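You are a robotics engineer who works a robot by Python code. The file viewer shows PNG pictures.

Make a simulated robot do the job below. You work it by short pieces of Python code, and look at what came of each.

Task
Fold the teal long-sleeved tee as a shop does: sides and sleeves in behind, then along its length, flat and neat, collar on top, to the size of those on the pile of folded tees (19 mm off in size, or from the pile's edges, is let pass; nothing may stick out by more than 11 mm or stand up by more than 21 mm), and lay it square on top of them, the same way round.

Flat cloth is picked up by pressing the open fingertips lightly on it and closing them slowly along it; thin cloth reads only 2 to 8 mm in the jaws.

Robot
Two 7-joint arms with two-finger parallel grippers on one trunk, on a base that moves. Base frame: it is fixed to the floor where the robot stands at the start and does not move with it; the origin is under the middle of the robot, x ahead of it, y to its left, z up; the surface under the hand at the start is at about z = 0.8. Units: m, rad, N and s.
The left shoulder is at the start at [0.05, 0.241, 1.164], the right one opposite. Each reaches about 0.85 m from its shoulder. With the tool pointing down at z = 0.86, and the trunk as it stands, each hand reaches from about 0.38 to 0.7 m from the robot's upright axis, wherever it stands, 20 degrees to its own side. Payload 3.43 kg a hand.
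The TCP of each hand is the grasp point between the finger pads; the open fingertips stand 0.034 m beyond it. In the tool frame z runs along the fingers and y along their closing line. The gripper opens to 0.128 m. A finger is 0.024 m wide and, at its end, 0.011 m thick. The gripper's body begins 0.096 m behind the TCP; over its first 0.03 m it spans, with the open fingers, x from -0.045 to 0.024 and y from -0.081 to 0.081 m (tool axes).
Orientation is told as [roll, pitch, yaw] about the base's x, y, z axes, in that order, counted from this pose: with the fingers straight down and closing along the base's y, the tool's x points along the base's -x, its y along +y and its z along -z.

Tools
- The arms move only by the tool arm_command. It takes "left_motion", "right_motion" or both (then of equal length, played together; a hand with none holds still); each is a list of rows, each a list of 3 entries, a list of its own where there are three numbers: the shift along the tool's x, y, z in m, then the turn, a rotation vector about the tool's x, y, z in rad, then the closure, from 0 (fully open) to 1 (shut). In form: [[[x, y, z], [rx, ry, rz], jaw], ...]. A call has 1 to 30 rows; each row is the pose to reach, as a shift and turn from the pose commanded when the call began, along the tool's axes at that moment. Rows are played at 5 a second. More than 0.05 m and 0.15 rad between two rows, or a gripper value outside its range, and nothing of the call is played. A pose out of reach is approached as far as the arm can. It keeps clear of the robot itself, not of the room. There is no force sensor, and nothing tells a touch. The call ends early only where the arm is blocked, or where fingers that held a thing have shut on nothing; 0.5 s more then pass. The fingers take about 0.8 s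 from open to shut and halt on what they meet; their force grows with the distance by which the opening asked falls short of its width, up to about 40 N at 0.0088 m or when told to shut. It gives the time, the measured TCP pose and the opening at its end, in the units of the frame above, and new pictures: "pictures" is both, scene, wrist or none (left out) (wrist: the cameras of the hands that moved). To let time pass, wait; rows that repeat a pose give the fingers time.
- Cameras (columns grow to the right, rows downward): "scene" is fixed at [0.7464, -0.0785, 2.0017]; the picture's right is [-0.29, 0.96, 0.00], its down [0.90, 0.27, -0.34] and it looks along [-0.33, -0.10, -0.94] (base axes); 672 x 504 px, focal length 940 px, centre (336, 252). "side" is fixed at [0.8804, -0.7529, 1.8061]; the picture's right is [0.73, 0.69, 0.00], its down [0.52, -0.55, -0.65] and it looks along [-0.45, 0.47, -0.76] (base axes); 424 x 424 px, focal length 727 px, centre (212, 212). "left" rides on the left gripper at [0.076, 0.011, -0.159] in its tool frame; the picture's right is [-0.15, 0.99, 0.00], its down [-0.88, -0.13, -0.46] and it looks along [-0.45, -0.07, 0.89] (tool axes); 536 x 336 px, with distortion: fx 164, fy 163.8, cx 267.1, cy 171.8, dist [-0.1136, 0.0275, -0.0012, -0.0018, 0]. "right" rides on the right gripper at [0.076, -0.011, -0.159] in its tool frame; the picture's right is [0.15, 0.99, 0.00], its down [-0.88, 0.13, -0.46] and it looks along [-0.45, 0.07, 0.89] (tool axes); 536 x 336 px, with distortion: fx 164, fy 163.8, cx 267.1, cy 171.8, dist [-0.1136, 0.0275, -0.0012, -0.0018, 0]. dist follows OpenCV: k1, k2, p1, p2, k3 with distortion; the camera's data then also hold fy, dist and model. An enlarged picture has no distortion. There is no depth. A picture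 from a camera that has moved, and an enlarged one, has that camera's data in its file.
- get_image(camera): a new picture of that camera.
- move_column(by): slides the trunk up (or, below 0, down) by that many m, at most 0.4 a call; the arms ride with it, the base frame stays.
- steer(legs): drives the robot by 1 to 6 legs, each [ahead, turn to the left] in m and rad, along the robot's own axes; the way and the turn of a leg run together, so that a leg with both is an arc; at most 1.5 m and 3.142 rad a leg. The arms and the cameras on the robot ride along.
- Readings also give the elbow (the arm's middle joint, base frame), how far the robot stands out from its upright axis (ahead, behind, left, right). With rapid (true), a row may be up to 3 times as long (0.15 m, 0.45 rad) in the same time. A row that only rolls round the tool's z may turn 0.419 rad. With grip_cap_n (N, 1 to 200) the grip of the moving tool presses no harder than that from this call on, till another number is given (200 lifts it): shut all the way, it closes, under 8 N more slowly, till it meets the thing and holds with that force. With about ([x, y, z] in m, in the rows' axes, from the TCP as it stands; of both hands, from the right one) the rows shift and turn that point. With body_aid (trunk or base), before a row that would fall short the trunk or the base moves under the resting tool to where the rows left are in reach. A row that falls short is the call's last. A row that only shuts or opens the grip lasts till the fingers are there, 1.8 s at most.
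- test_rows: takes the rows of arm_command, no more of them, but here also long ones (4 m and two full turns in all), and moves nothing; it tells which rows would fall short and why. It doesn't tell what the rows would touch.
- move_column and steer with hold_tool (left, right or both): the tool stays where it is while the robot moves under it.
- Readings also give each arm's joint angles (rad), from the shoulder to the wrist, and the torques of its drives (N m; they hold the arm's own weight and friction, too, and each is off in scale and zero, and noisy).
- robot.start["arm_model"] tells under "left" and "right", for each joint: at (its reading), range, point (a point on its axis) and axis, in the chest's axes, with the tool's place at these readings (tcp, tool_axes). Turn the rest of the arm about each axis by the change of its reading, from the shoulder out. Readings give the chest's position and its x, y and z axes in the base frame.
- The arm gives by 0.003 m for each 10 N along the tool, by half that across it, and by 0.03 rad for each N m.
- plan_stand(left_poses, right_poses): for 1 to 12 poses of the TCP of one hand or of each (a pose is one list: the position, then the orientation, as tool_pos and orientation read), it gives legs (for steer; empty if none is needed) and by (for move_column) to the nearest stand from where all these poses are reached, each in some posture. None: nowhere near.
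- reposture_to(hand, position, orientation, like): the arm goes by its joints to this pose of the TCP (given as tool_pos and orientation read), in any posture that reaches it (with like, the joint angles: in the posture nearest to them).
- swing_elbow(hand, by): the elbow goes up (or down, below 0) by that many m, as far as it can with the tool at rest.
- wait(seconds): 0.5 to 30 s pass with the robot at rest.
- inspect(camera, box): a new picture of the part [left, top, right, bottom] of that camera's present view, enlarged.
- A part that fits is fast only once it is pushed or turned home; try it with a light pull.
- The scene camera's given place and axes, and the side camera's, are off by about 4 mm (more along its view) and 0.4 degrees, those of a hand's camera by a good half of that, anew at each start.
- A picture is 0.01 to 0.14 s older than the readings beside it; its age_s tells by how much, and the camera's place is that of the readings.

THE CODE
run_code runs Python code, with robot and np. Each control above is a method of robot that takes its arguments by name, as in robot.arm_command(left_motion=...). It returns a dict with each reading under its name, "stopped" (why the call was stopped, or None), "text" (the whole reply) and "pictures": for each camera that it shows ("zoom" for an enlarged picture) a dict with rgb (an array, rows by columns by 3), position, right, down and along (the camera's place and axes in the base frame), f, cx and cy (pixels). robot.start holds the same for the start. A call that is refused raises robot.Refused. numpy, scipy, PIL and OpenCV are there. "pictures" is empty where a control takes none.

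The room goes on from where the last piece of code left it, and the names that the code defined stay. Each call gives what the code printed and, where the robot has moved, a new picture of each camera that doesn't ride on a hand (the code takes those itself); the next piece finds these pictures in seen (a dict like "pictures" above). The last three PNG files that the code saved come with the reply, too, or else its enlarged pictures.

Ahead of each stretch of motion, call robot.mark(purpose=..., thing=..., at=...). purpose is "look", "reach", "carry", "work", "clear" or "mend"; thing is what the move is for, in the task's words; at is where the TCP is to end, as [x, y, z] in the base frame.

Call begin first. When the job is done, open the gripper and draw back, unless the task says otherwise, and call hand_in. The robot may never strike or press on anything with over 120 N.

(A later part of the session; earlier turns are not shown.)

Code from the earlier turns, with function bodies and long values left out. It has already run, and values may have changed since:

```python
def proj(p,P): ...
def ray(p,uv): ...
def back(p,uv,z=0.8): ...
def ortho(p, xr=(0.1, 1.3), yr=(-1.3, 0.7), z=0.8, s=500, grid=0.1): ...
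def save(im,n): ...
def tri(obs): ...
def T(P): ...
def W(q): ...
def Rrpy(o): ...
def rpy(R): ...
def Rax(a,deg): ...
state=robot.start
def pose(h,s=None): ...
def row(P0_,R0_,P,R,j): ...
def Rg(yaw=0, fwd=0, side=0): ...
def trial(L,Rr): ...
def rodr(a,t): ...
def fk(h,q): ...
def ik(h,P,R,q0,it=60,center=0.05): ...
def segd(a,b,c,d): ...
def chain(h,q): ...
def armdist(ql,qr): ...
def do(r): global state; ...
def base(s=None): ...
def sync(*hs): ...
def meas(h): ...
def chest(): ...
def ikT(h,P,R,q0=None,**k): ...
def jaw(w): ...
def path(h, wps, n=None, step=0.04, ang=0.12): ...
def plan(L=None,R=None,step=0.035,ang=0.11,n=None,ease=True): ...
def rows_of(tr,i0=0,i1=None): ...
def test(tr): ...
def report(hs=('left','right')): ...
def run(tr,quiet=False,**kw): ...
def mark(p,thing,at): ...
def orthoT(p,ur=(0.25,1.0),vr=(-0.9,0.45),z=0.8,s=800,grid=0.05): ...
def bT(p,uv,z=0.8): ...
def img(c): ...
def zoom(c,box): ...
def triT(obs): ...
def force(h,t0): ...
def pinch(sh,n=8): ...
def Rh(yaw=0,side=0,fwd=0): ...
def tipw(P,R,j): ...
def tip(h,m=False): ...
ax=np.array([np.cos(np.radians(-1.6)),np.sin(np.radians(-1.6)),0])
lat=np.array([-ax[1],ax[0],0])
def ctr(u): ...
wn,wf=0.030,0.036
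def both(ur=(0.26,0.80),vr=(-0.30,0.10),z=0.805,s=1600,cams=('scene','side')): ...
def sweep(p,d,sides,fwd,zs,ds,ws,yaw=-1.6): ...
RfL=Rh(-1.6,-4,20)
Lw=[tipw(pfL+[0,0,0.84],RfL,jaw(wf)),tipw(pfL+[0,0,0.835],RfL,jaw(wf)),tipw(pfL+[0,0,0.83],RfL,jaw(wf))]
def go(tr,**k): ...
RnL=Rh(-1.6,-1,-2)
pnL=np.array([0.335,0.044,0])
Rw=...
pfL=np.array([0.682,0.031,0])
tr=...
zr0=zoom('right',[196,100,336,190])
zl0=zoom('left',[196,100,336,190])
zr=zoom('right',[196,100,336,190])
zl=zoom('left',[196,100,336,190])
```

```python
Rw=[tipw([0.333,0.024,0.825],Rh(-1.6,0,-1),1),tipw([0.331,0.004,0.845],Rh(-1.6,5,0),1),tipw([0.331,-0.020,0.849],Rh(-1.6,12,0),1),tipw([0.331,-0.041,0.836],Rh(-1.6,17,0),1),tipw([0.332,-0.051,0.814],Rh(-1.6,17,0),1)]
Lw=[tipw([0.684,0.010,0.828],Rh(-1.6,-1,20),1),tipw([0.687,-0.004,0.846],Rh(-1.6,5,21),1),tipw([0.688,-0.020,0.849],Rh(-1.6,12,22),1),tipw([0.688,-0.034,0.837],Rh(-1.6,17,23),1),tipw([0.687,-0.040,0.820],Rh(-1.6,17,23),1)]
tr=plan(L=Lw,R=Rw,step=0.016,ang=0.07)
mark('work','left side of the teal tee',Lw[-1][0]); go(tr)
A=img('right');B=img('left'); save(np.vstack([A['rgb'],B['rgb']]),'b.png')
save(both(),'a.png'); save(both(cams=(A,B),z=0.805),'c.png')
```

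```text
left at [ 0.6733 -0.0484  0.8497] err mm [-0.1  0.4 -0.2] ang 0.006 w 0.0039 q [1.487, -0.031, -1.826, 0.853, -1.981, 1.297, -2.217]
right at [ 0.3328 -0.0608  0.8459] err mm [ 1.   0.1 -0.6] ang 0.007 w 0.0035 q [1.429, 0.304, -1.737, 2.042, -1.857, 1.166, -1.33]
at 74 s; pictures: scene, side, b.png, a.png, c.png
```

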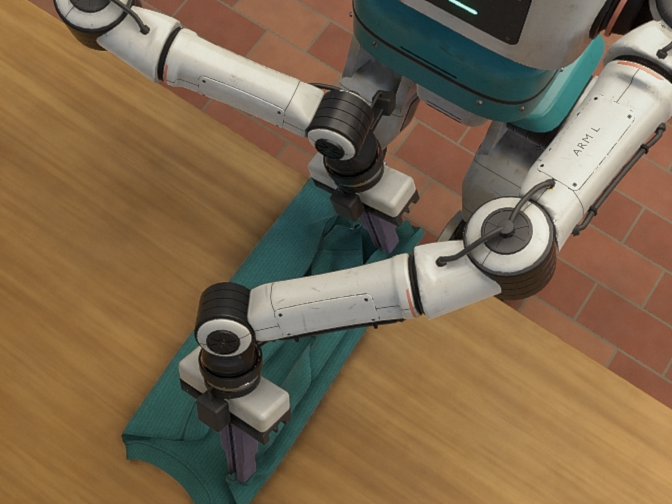

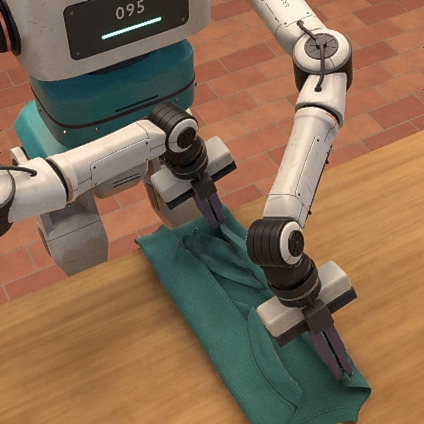

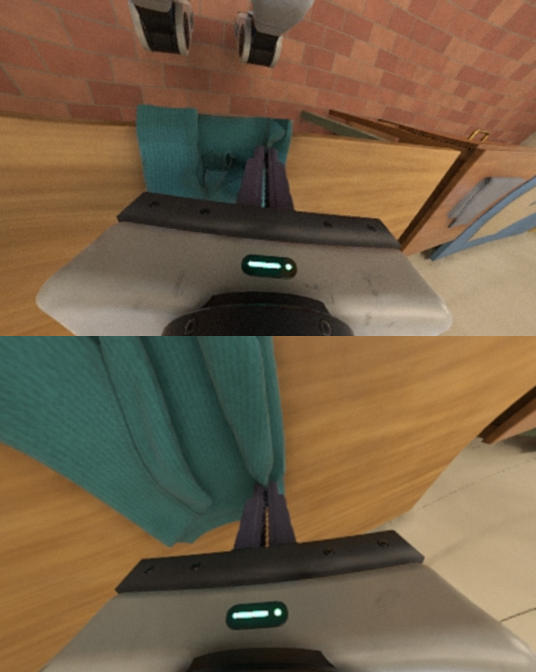

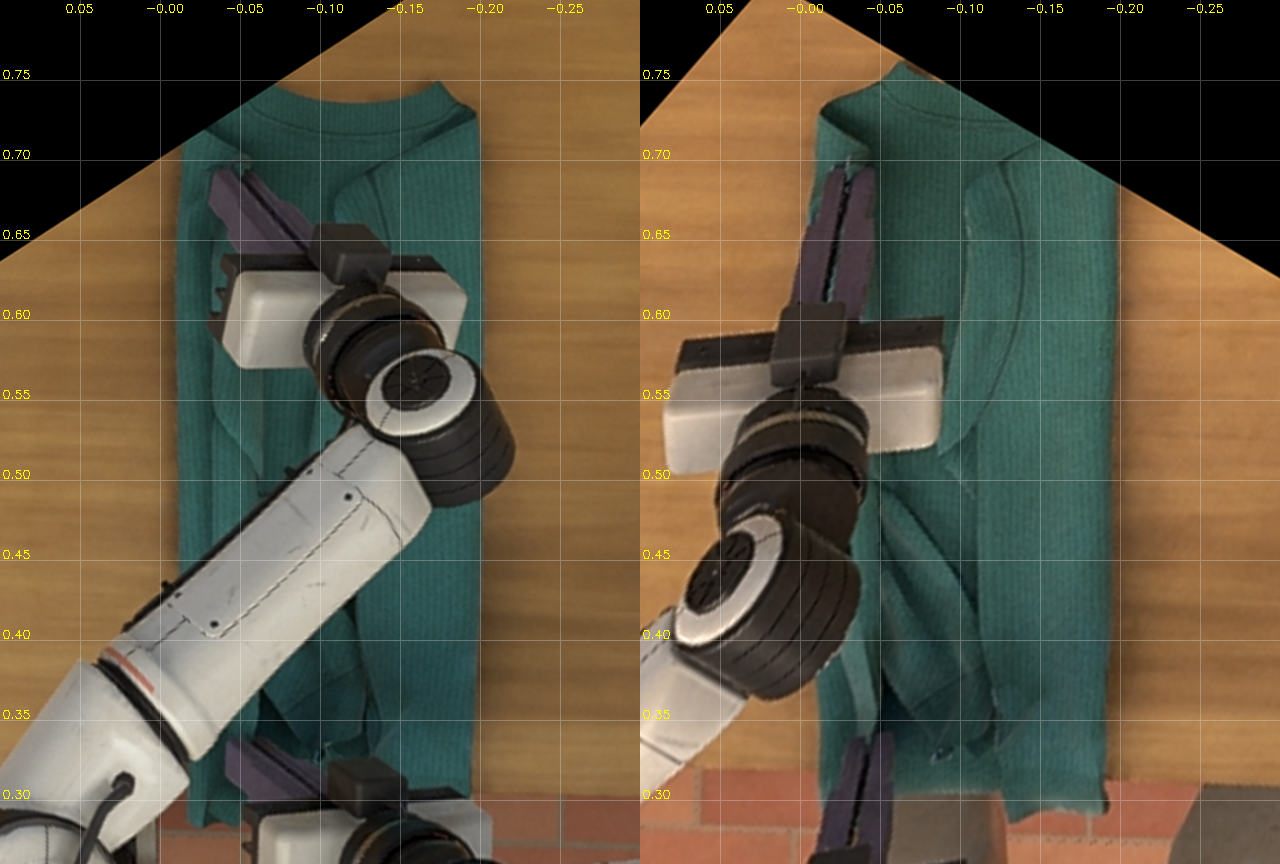

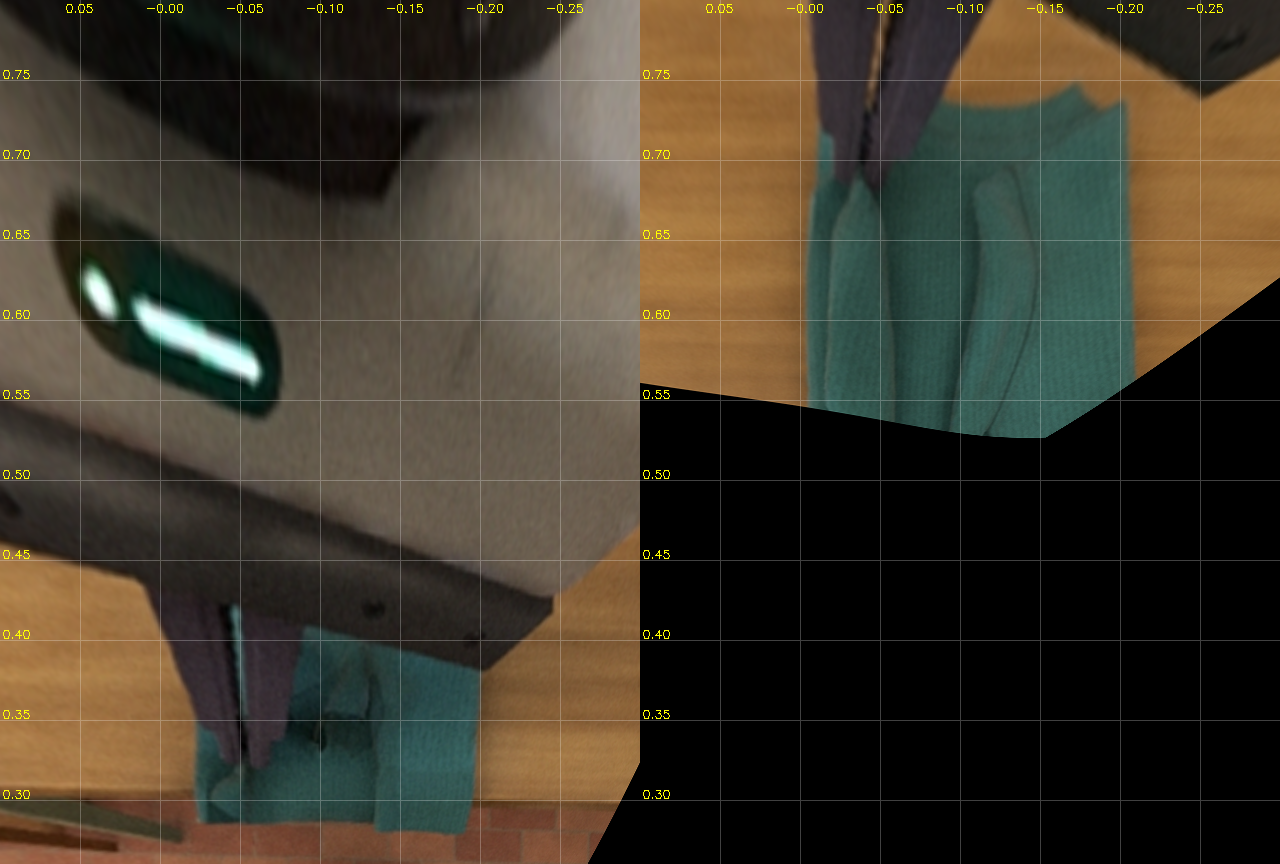

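```python
sd_=[12,6,0,-5,-9,-9,-9,-9]; ws=[0.013,0.018,0.02,0.02,0.02,0.02,0.02,0.02]
tr={'right':sweep([0.332,-0.049],-lat-ax*0.15,sd_,0,[0.8145,0.8145,0.814,0.814,0.8145,0.817,0.83,0.85],[0,0.003,0.009,0.018,0.027,0.035,0.041,0.044],ws),
    'left':sweep([0.687,-0.044],-lat,sd_,23,[0.820,0.820,0.819,0.8185,0.8185,0.820,0.832,0.852],[0,0.004,0.012,0.022,0.033,0.043,0.050,0.053],ws)}
mark('clear','left side of the teal tee',tr['left'][-1][0]); go(tr)
A=img('right');B=img('left'); save(np.vstack([A['rgb'],B['rgb']]),'b.png')
save(both(),'a.png')
```

```text
right at [ 0.3245 -0.0879  0.8826] err mm [ 0.1 -0.4 -1. ] ang 0.005 w 0.0203 q [1.592, 0.038, -1.726, 1.868, -1.555, 1.571, -1.286]
left at [ 0.6725 -0.0907  0.8829] err mm [ 0.1  1.  -0. ] ang 0.003 w 0.0199 q [1.482, 0.168, -1.63, 1.051, -1.84, 1.093, -2.182]
at 76 s; pictures: scene, side, b.png, a.png
```

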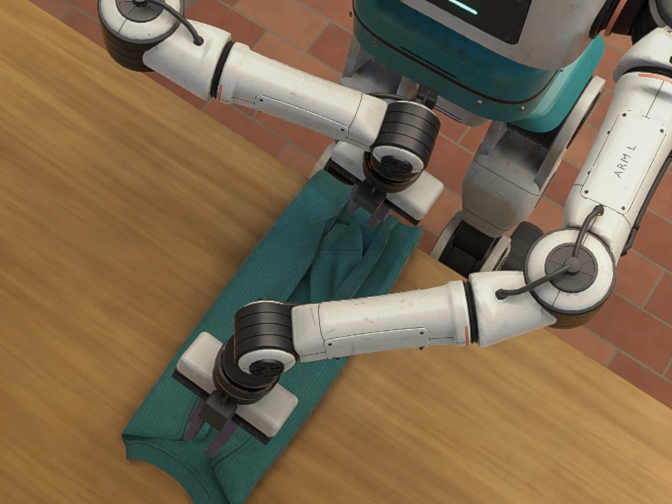

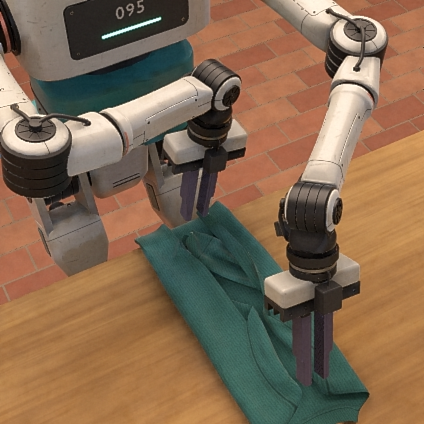

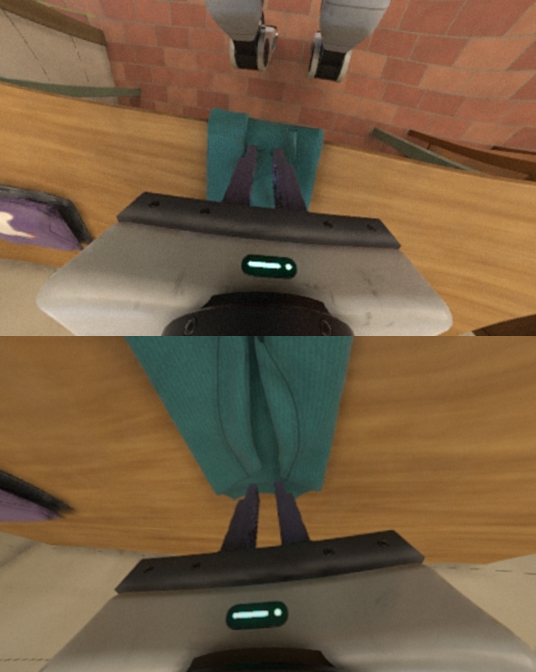

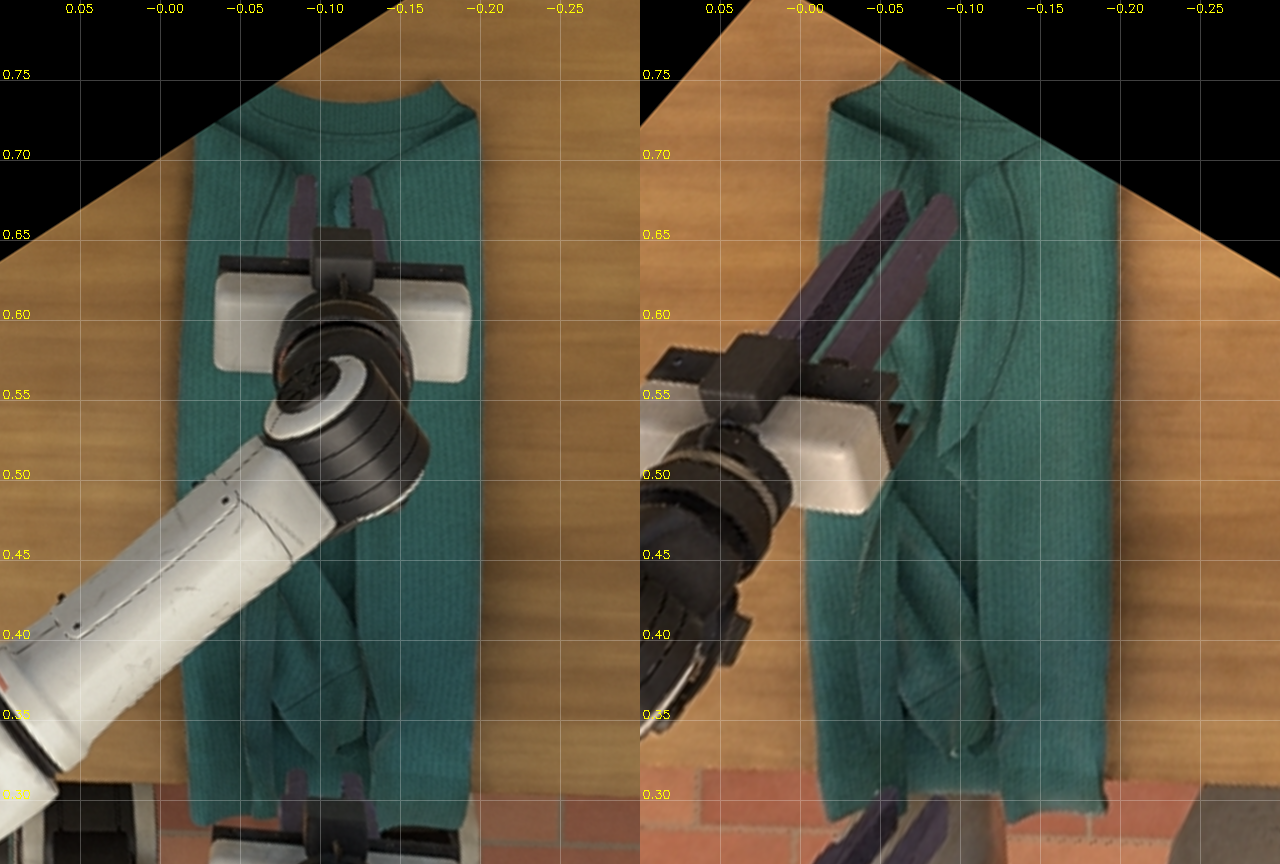

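```python
sc=zoom('scene',[290,190,450,330]); save(sc['rgb'],'a.png')
sd=zoom('side',[160,190,310,340]); save(sd['rgb'],'b.png')
zr=zoom('right',[190,95,350,205]); save(zr['rgb'],'c.png')
```

```text
at 76 s; pictures: a.png, b.png, c.png
```

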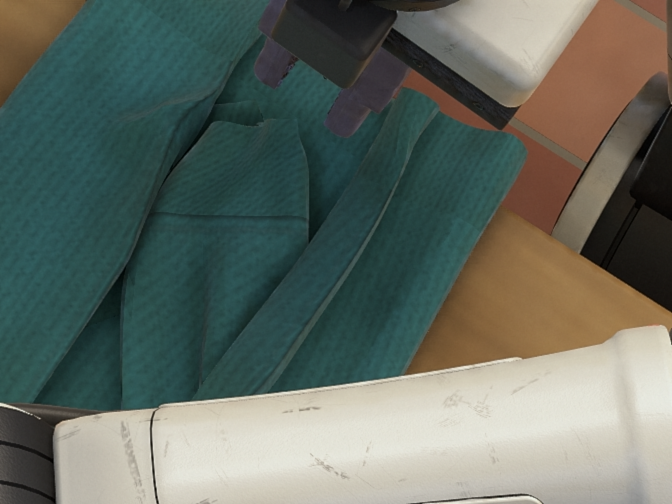

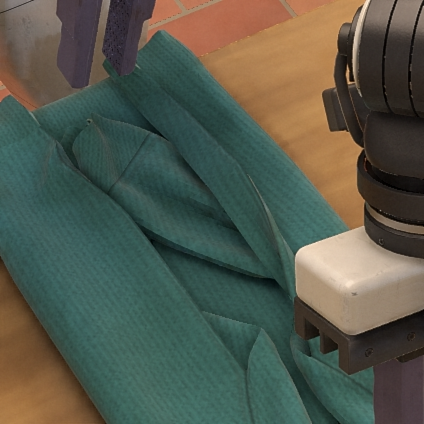

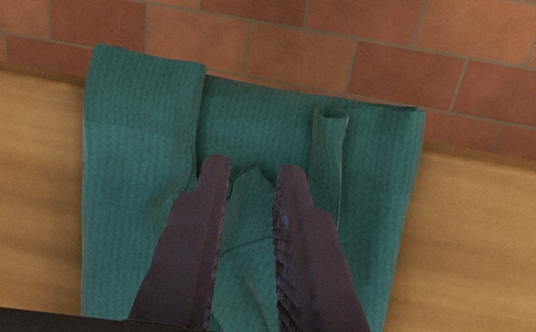

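```python
def Rp(h,p,psi,hd=-1.6):
    p=np.radians(p); psi=np.radians(psi)
    d=np.array([np.cos(p),0,-np.sin(p)]); n=np.array([np.sin(p),0,np.cos(p)]); z=np.cos(psi)*d+np.sin(psi)*np.array([0,1.,0])
    y=-n if h=='left' else n
    return Rax([0,0,1],hd)@np.stack([np.cross(y,z),y,z],1)
wc=0.034
Rb=Rh(-1.6,-6,0)
Rw=[tipw([0.36,-0.05,0.855],Rh(-1.6,-6,0),0.95),tipw([0.392,-0.026,0.835],Rb,1),tipw([0.392,-0.028,0.8135],Rb,1)]
Lw=[([0.665,-0.06,0.905],Rh(15,-8,14),jaw(0.025)),([0.65,-0.03,0.915],Rax([1,0,0],-15)@Rh(40,0,6),jaw(0.03)),([0.64,-0.02,0.915],Rax([1,0,0],-19)@Rh(62,0,2),jaw(wc))]
tr=plan(L=Lw,R=Rw,step=0.03,ang=0.13)
mark('mend','left flap edge of the teal tee',Rw[-1][0]); go(tr)
Rw=[tipw([0.392,-0.05,0.815],Rb,1),tipw([0.392,-0.075,0.821],Rb,1),tipw([0.394,-0.098,0.828],Rb,1),tipw([0.40,-0.11,0.85],Rb,1)]
Lw=[([0.635,-0.025,0.91],Rp('left',90,-22),jaw(wc))]
tr=plan(L=Lw,R=Rw,step=0.013,ang=0.1); go(tr)
sc=zoom('scene',[260,180,450,340]); save(sc['rgb'],'a.png')
sd=zoom('side',[130,190,340,400]); save(sd['rgb'],'b.png')
A=img('right');B=img('left'); save(np.vstack([A['rgb'],B['rgb']]),'c.png')
```

```text
left at [ 0.6402 -0.0194  0.9153] err mm [0.2 0.6 0.3] ang 0.004 w 0.0328 q [1.482, 0.264, -1.429, 0.838, -1.466, 1.429, -1.508]
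right at [ 0.3931 -0.0246  0.846 ] err mm [ 1.  -0.2 -1.3] ang 0.006 w 0.0 q [1.51, -0.119, -1.756, 1.447, -1.609, 1.496, -1.536]
left at [ 0.6349 -0.0246  0.91  ] err mm [-0.1  0.4  0. ] ang 0.002 w 0.0328 q [1.45, 0.29, -1.401, 0.848, -1.41, 1.407, -1.08]
right at [ 0.4007 -0.1073  0.8832] err mm [ 0.6 -0.8 -0.6] ang 0.005 w 0.0 q [1.593, 0.157, -1.723, 1.726, -1.573, 1.527, -1.545]
at 80 s; pictures: scene, side, a.png, b.png, c.png
```

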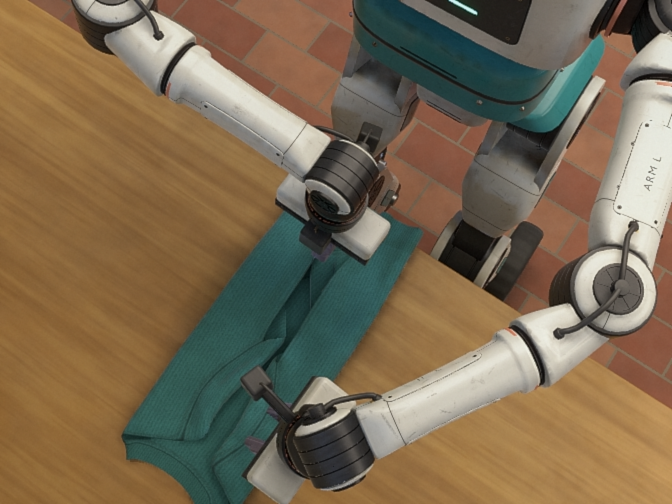

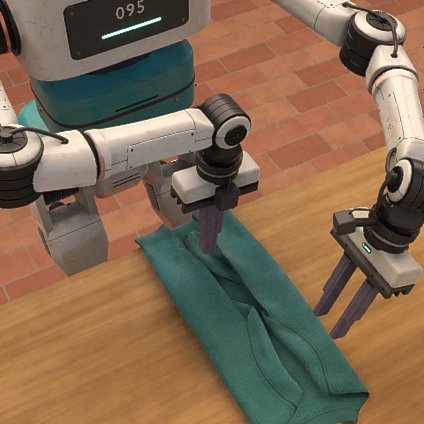

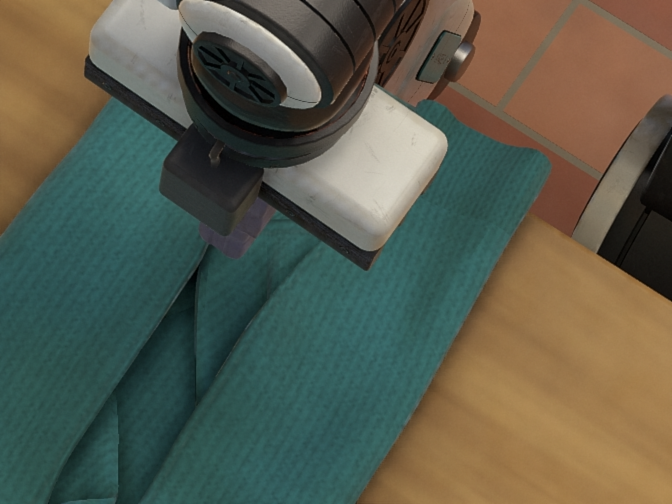

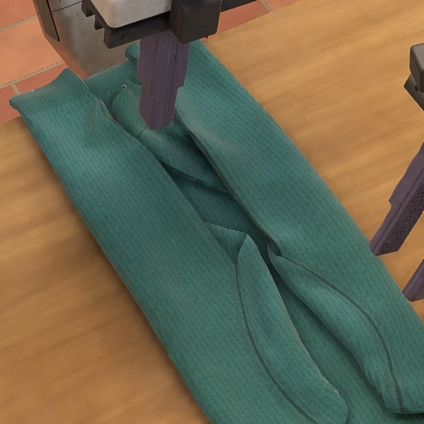

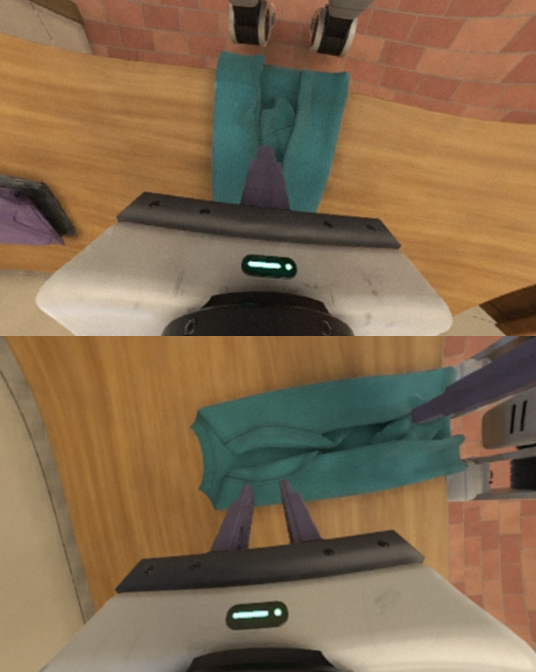

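```python
Rw=[([0.46,-0.17,0.915],Rax([1,0,0],7)@Rh(-25),0.92),([0.56,-0.205,0.92],Rax([1,0,0],16)@Rh(-62),jaw(0.03)),([0.632,-0.20,0.91],Rp('right',90,22),jaw(wc))]
tr=plan(R=Rw,step=0.04,ang=0.13)
mark('reach','shoulders of the teal tee',[0.72,-0.19,0.836]); go(tr)
r=do(robot.steer(legs=[[0.088,0.0]])); print(base(),r['stands out']); sync(); report()
A=img('right');B=img('left'); save(np.vstack([A['rgb'],B['rgb']]),'a.png')
save(both(),'b.png'); save(both(cams=(A,B),ur=(0.5,0.8),vr=(-0.25,0.03),s=2200,z=0.803),'c.png')
```

```text
right at [ 0.6325 -0.2008  0.9096] err mm [ 0.5 -0.8 -0.4] ang 0.004 w 0.0339 q [1.487, 0.346, -1.503, 0.923, -1.333, 1.342, -1.004]
(np.float64(0.10921449646254003), np.float64(-0.11110627238114791), np.float64(-0.00740982268921618)) [0.68, 0.28, 0.38, 0.39]
left at [ 0.7235 -0.0243  0.9097] err mm [0. 0. 0.] ang 0.0 w 0.0328 q [1.45, 0.29, -1.401, 0.848, -1.41, 1.407, -1.082]
right at [ 0.7211 -0.2     0.9093] err mm [0. 0. 0.] ang 0.0 w 0.0339 q [1.487, 0.349, -1.504, 0.932, -1.337, 1.337, -1.0]
at 85 s; pictures: scene, side, a.png, b.png, c.png
```

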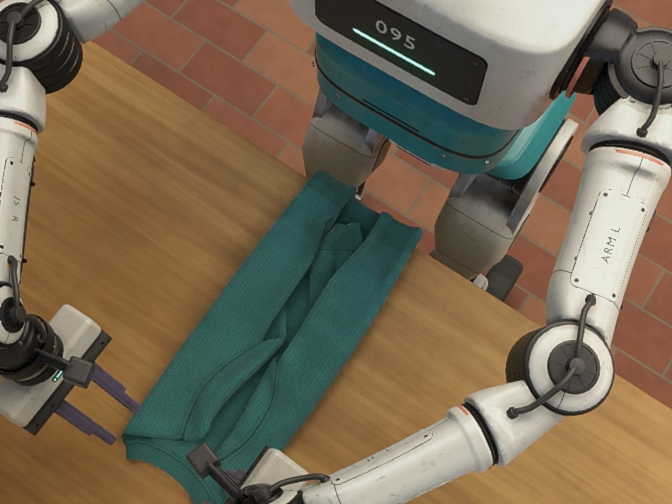

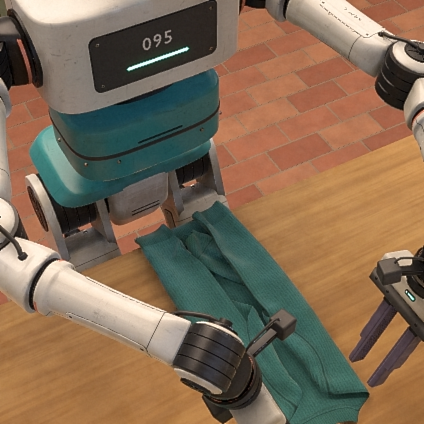

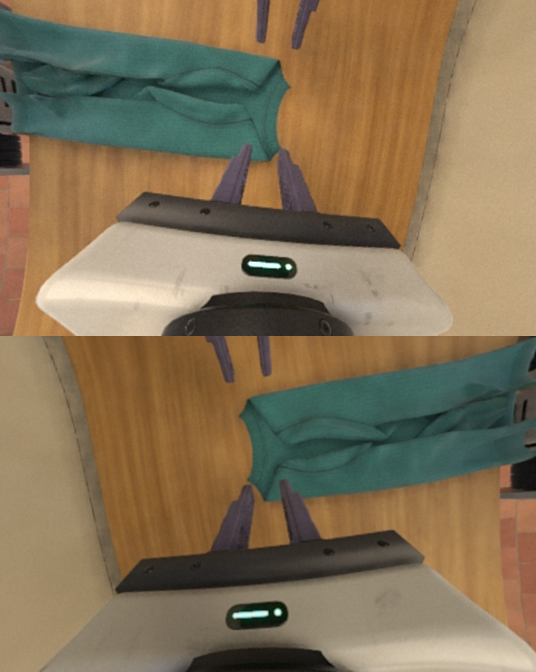

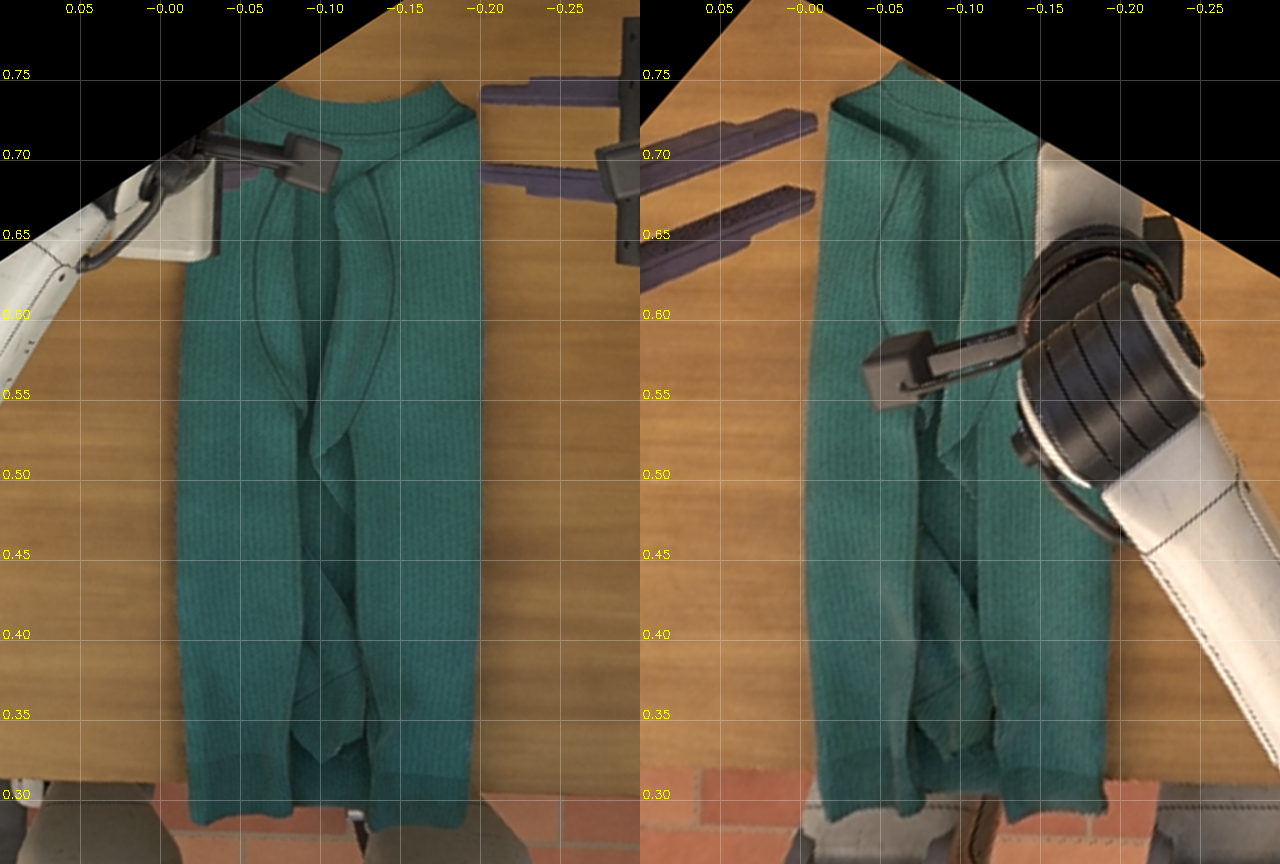

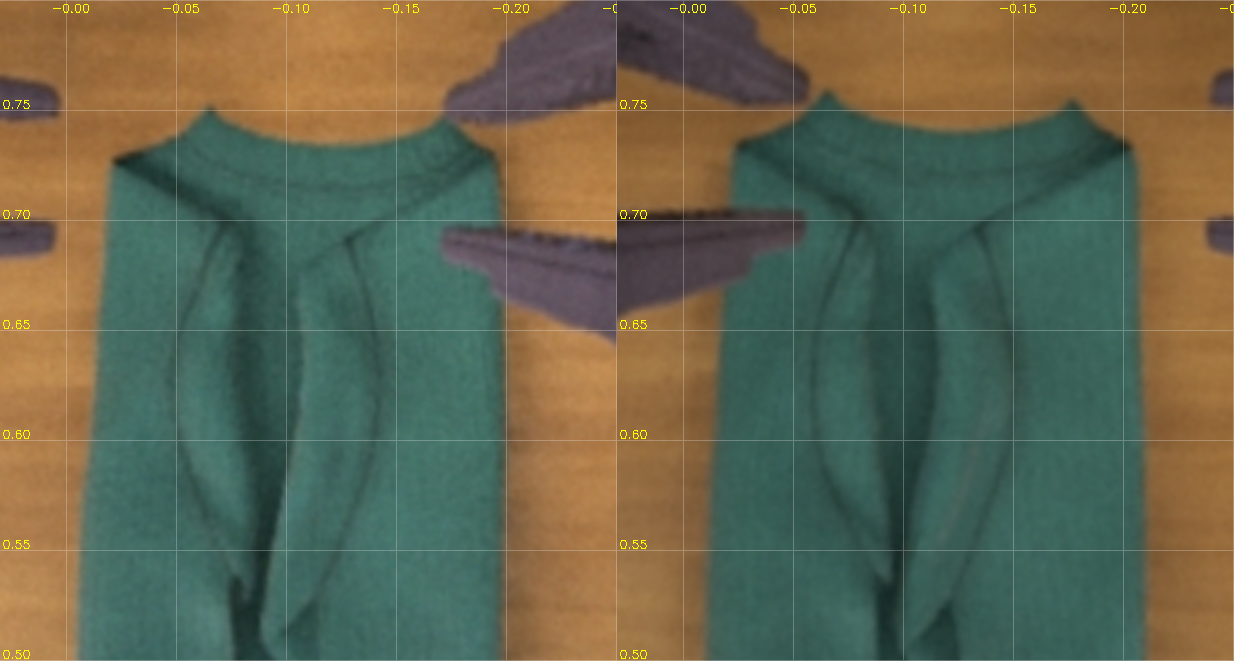

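```python
RL=Rp('left',93,-22); RR=Rp('right',93,22)
cl=np.array([0.722,-0.047,0]); cr=np.array([0.721,-0.176,0])
tr=plan(L=[tipw(cl+[0,0,0.84],RL,jaw(wc)),tipw(cl+[0,0,0.818],RL,jaw(wc))],R=[tipw(cr+[0,0,0.84],RR,jaw(wc)),tipw(cr+[0,0,0.818],RR,jaw(wc))],step=0.025)
mark('reach','shoulders of the teal tee',tr['right'][-1][0]); go(tr)
zr=zoom('right',[196,100,336,190]); zl=zoom('left',[196,100,336,190]); save(np.vstack([zr['rgb'],zl['rgb']]),'a.png')
save(both(cams=(zr,zl),ur=(0.66,0.78),vr=(-0.22,0.0),s=2800,z=0.803),'c.png')
```

```text
left at [ 0.724  -0.0344  0.8495] err mm [ 0.  -0.1  0. ] ang 0.003 w 0.0328 q [1.368, 0.173, -1.415, 0.634, -1.407, 1.377, -1.194]
right at [ 0.7223 -0.1884  0.8494] err mm [ 0.   0.4 -0.1] ang 0.005 w 0.0339 q [1.391, 0.241, -1.511, 0.74, -1.33, 1.309, -1.101]
at 86 s; pictures: scene, side, a.png, c.png
```

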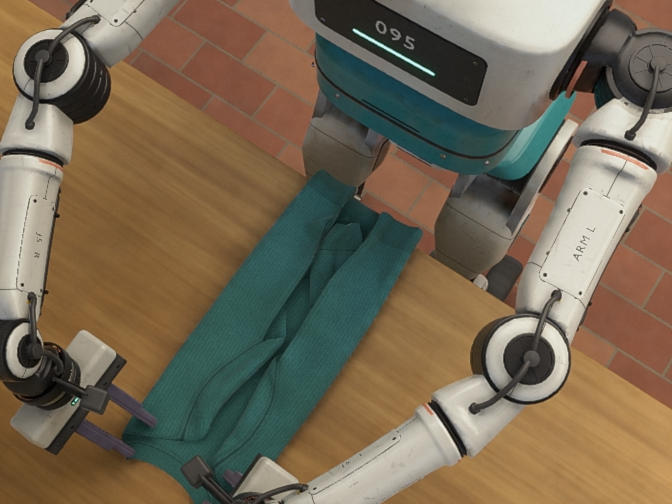

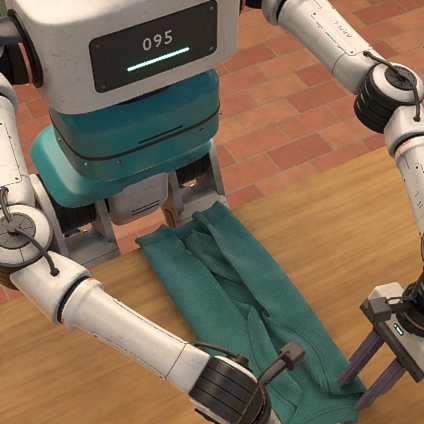

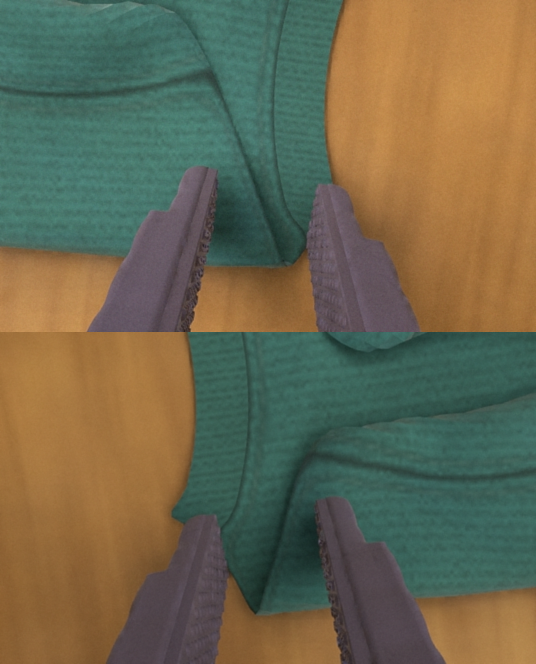

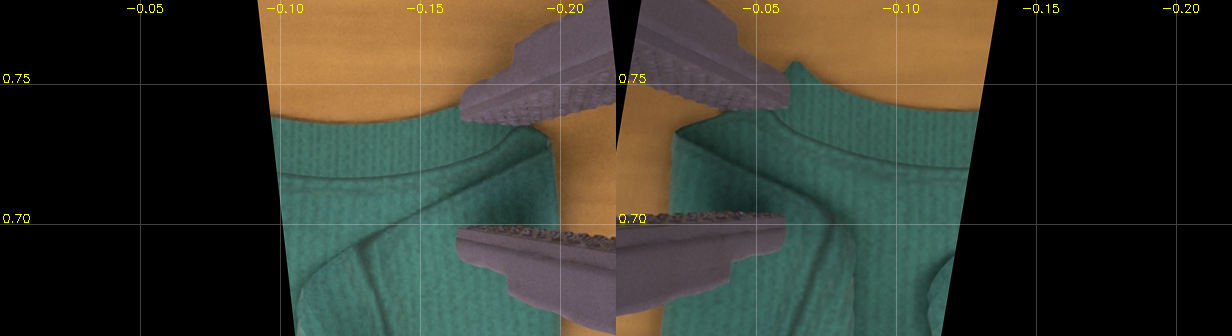

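```python
cl=np.array([0.7215,-0.047,0]); cr=np.array([0.7205,-0.176,0])
tr={'left':[tipw(cl+[0,0,z],RL,jaw(wc)) for z in (0.812,0.807,0.804)],'right':[tipw(cr+[0,0,z],RR,jaw(wc)) for z in (0.812,0.807,0.804)]}
mark('work','shoulders of the teal tee',tr['right'][-1][0]); go(tr)
zr0=zoom('right',[196,100,336,190]); zl0=zoom('left',[196,100,336,190])
save(np.vstack([zr0['rgb'],zl0['rgb']]),'a.png')
```

```text
left at [ 0.7239 -0.0346  0.8386] err mm [ 0.4 -0.3  3.1] ang 0.003 w 0.0328 q [1.351, 0.162, -1.417, 0.609, -1.41, 1.36, -1.211]
right at [ 0.7218 -0.189   0.8383] err mm [-0.  -0.2  2.8] ang 0.007 w 0.0339 q [1.372, 0.234, -1.513, 0.721, -1.333, 1.293, -1.117]
at 87 s; pictures: scene, side, a.png
```

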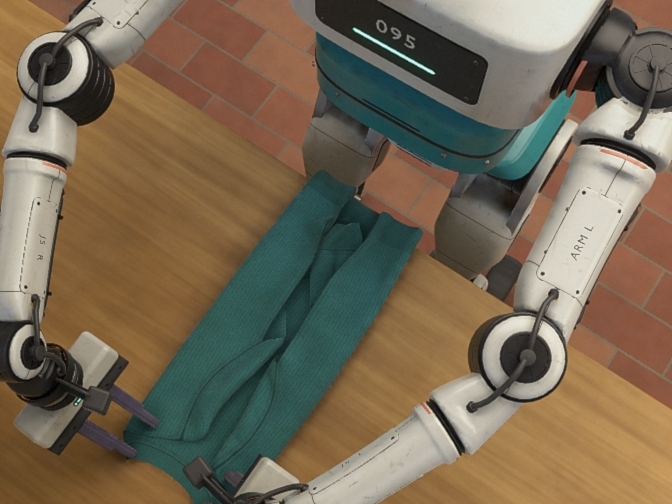

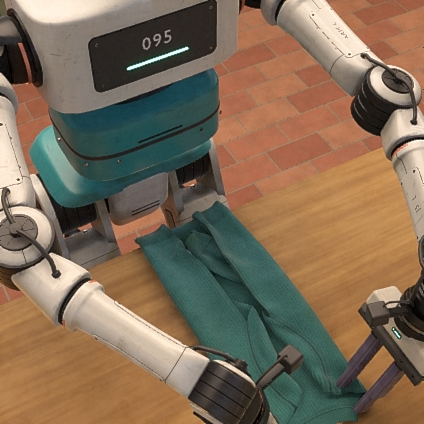

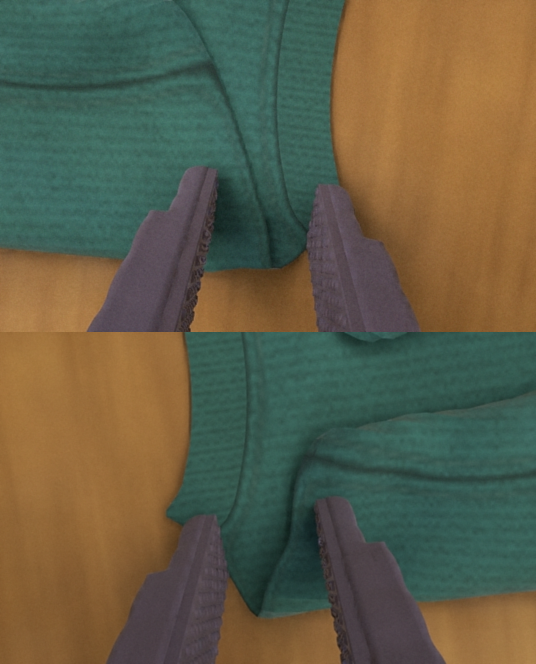

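```python
pinch({'left':-ax*0.014,'right':-ax*0.014},n=6)
zr=zoom('right',[196,100,336,190]); zl=zoom('left',[196,100,336,190]); save(np.vstack([zr['rgb'],zl['rgb']]),'a.png')
print(tip('left',1),tip('right',1))
```

```text
left at [ 0.7102 -0.0348  0.8393] err mm [ 0.7 -0.9  3.8] ang 0.005 w 0.002 q [1.34, 0.239, -1.428, 0.777, -1.422, 1.339, -1.119]
right at [ 0.7089 -0.188   0.8389] err mm [1.1 0.3 3.4] ang 0.005 w 0.002 q [1.372, 0.291, -1.525, 0.852, -1.351, 1.274, -1.04]
[ 0.7084 -0.0475  0.8078] [ 0.7077 -0.1753  0.8074]
at 89 s; pictures: scene, side, a.png
```

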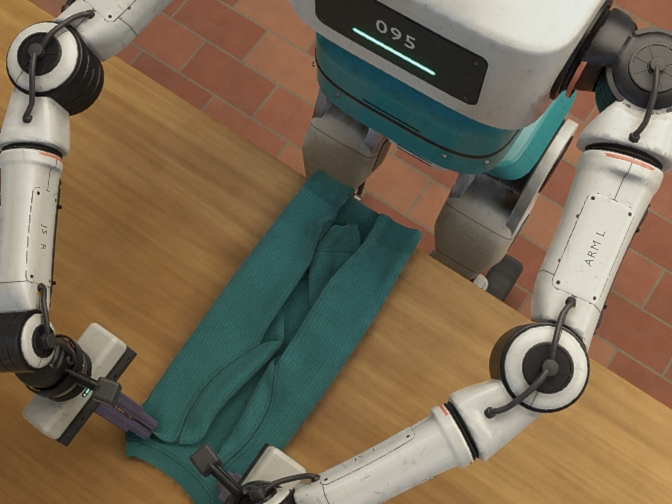

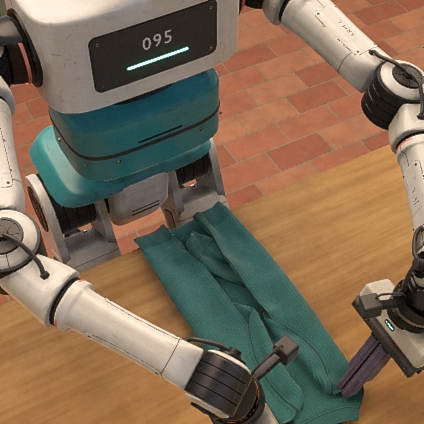

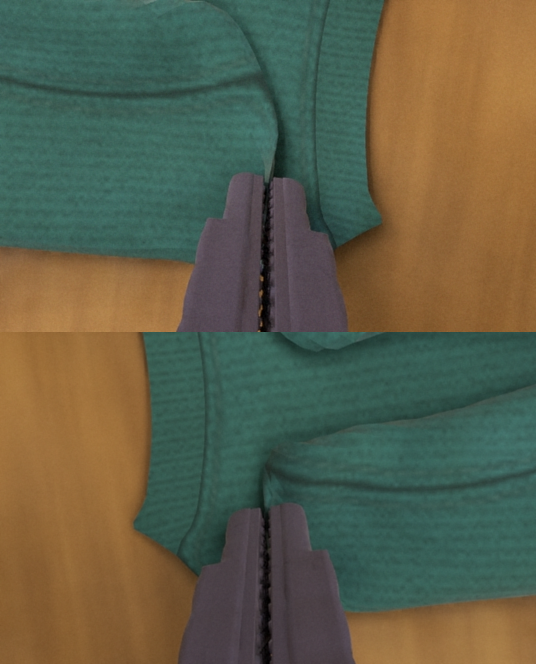

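```python
RL2=Rp('left',93,-10); RR2=Rp('right',93,10); wc=0.036
cl=np.array([0.7185,-0.0375,0]); cr=np.array([0.7175,-0.1845,0])
tl=tip('left')*[1,1,0]; tr_=tip('right')*[1,1,0]
def seq(h,t0,c,sg):
    return [tipw(t0+[0,0,0.810],Rp(h,93,sg*22),jaw(0.014)),tipw(t0+[0.004,0,0.815],Rp(h,93,sg*20),jaw(0.026)),tipw((t0+c)/2+[0.004,0,0.819],Rp(h,93,sg*16),jaw(wc)),tipw(c+[0,0,0.819],Rp(h,93,sg*12),jaw(wc)),tipw(c+[0,0,0.815],Rp(h,93,sg*10),jaw(wc))]
tr={'left':seq('left',tl,cl,-1),'right':seq('right',tr_,cr,1)}
mark('mend','shoulders of the teal tee',tr['right'][-1][0]); go(tr)
zr=zoom('right',[196,100,336,190]); zl=zoom('left',[196,100,336,190]); save(np.vstack([zr['rgb'],zl['rgb']]),'a.png')
save(both(cams=(zr,zl),ur=(0.66,0.78),vr=(-0.22,0.0),s=2800,z=0.803),'c.png')
```

```text
left at [ 0.7199 -0.0321  0.8484] err mm [-0.5 -0.5 -0. ] ang 0.004 w 0.0359 q [1.419, 0.093, -1.517, 0.618, -1.506, 1.433, -1.093]
right at [ 0.719  -0.1906  0.8489] err mm [-0.1 -0.2  0.5] ang 0.005 w 0.0359 q [1.449, 0.145, -1.611, 0.7, -1.429, 1.384, -1.0]
at 91 s; pictures: scene, side, a.png, c.png
```

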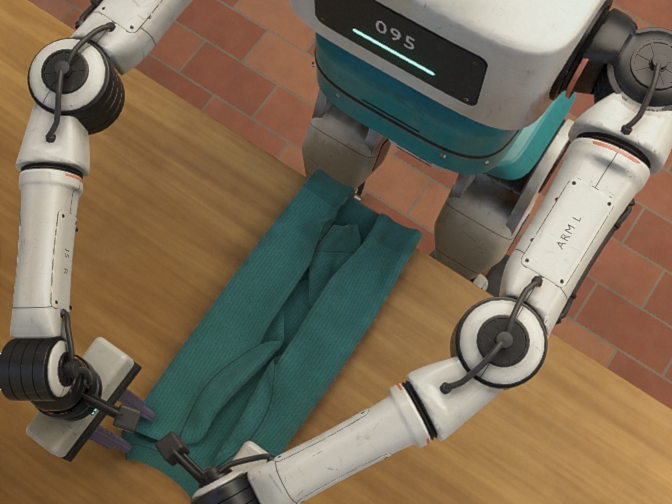

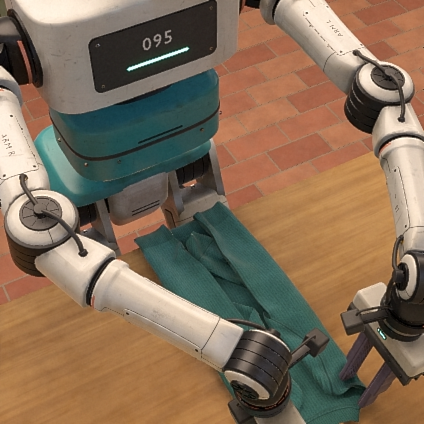

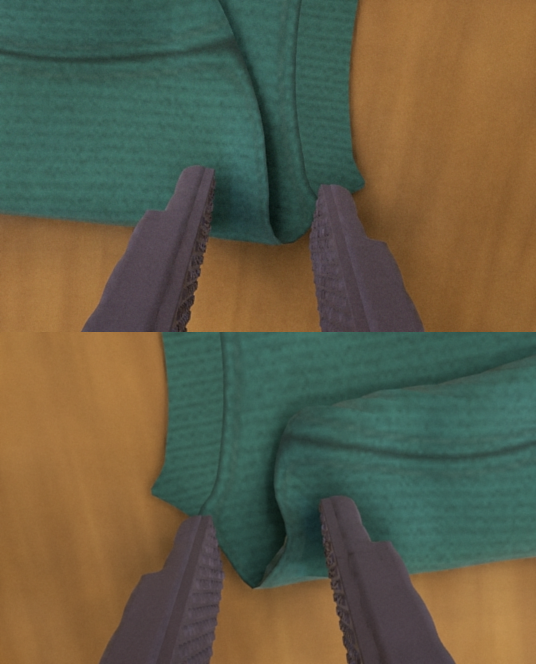

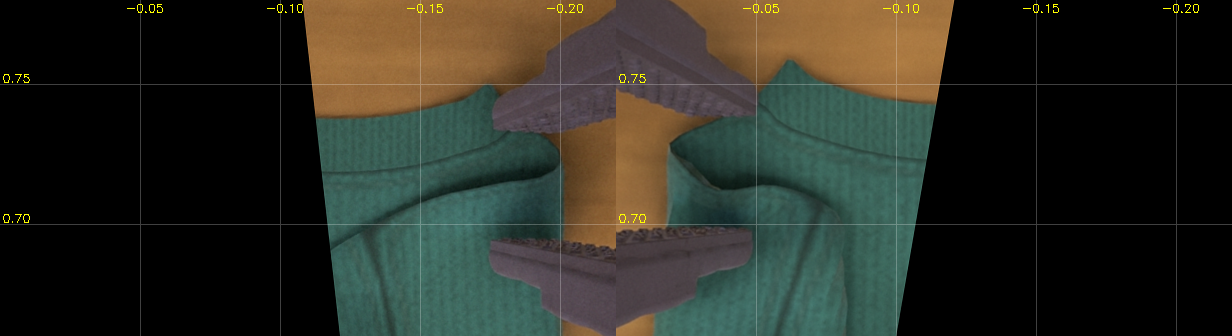

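```python
def two(f): return {'left':f('left',cl,-1),'right':f('right',cr,1)}
tr=two(lambda h,c,sg:[tipw(c+[0,0,0.809],Rp(h,94.5,sg*10),jaw(wc)),tipw(c+[0,0,0.8045],Rp(h,95.5,sg*10),jaw(wc)),tipw(c+[0,0,0.802],Rp(h,96,sg*10),jaw(wc))])
mark('work','shoulders of the teal tee',tr['right'][-1][0]); go(tr); print(tip('left',1),tip('right',1))
tr=two(lambda h,c,sg:[tipw(c-ax*0.0028*i+[0,0,0.802],Rp(h,96+i*0.8,sg*10),jaw(wc-0.0055*i)) for i in (1,2,3)])
go(tr); print(tip('left',1),tip('right',1))
zr=zoom('right',[196,100,336,190]); zl=zoom('left',[196,100,336,190]); save(np.vstack([zr['rgb'],zl['rgb']]),'a.png')
```

```text
left at [ 0.7215 -0.032   0.8383] err mm [-0.7 -0.3  3. ] ang 0.003 w 0.0359 q [1.408, -0.051, -1.51, 0.318, -1.485, 1.48, -1.246]
right at [ 0.7206 -0.1906  0.8379] err mm [-0.3 -0.1  2.6] ang 0.007 w 0.0359 q [1.424, 0.033, -1.597, 0.459, -1.398, 1.44, -1.129]
[ 0.7178 -0.0379  0.805 ] [ 0.7173 -0.1844  0.8046]
left at [ 0.7155 -0.0317  0.8379] err mm [ 0.3 -0.2  2.8] ang 0.008 w 0.0179 q [1.405, -0.108, -1.461, 0.201, -1.522, 1.522, -1.297]
right at [ 0.7146 -0.1909  0.8377] err mm [ 0.8 -0.6  2.6] ang 0.006 w 0.0195 q [1.421, 0.002, -1.597, 0.398, -1.389, 1.48, -1.152]
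[ 0.7107 -0.0375  0.8047] [ 0.7101 -0.1849  0.8045]
at 93 s; pictures: scene, side, a.png
```

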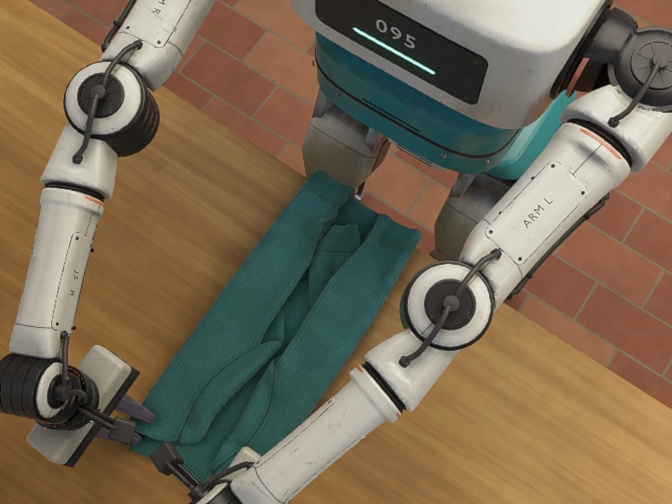

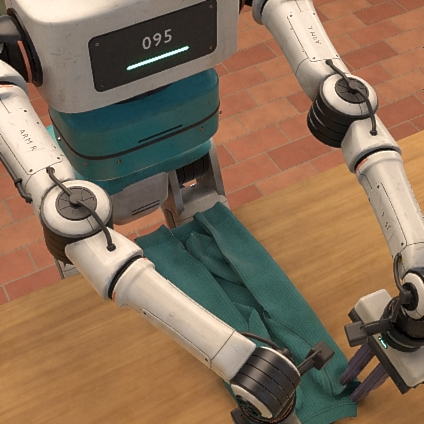

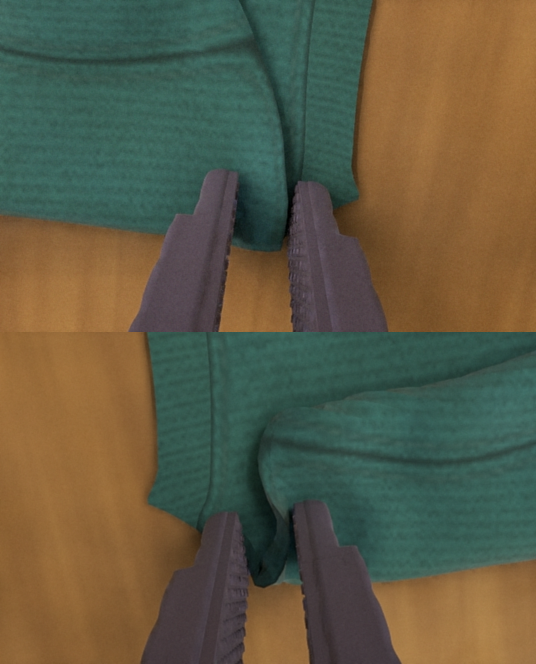

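```python
tr=two(lambda h,c,sg:[tipw(c-ax*(0.0084+0.0022*min(i,3))+[0,0,0.802],Rp(h,98.4,sg*10),j) for i,j in ((1,jaw(0.0135)),(2,jaw(0.007)),(3,1),(4,1))])
go(tr); print(tip('left',1),tip('right',1))
zr=zoom('right',[196,100,336,190]); zl=zoom('left',[196,100,336,190]); save(np.vstack([zr['rgb'],zl['rgb']]),'a.png')
save(both(),'b.png')
```

```text
left at [ 0.7085 -0.032   0.8378] err mm [-0.1 -0.7  2.7] ang 0.006 w 0.0086 q [1.405, 0.0, -1.525, 0.421, -1.457, 1.504, -1.187]
right at [ 0.7067 -0.19    0.8379] err mm [-0.5  0.1  2.8] ang 0.004 w 0.0047 q [1.421, 0.066, -1.597, 0.532, -1.389, 1.468, -1.084]
[ 0.7035 -0.038   0.8047] [ 0.7021 -0.1839  0.8048]
at 94 s; pictures: scene, side, a.png, b.png
```

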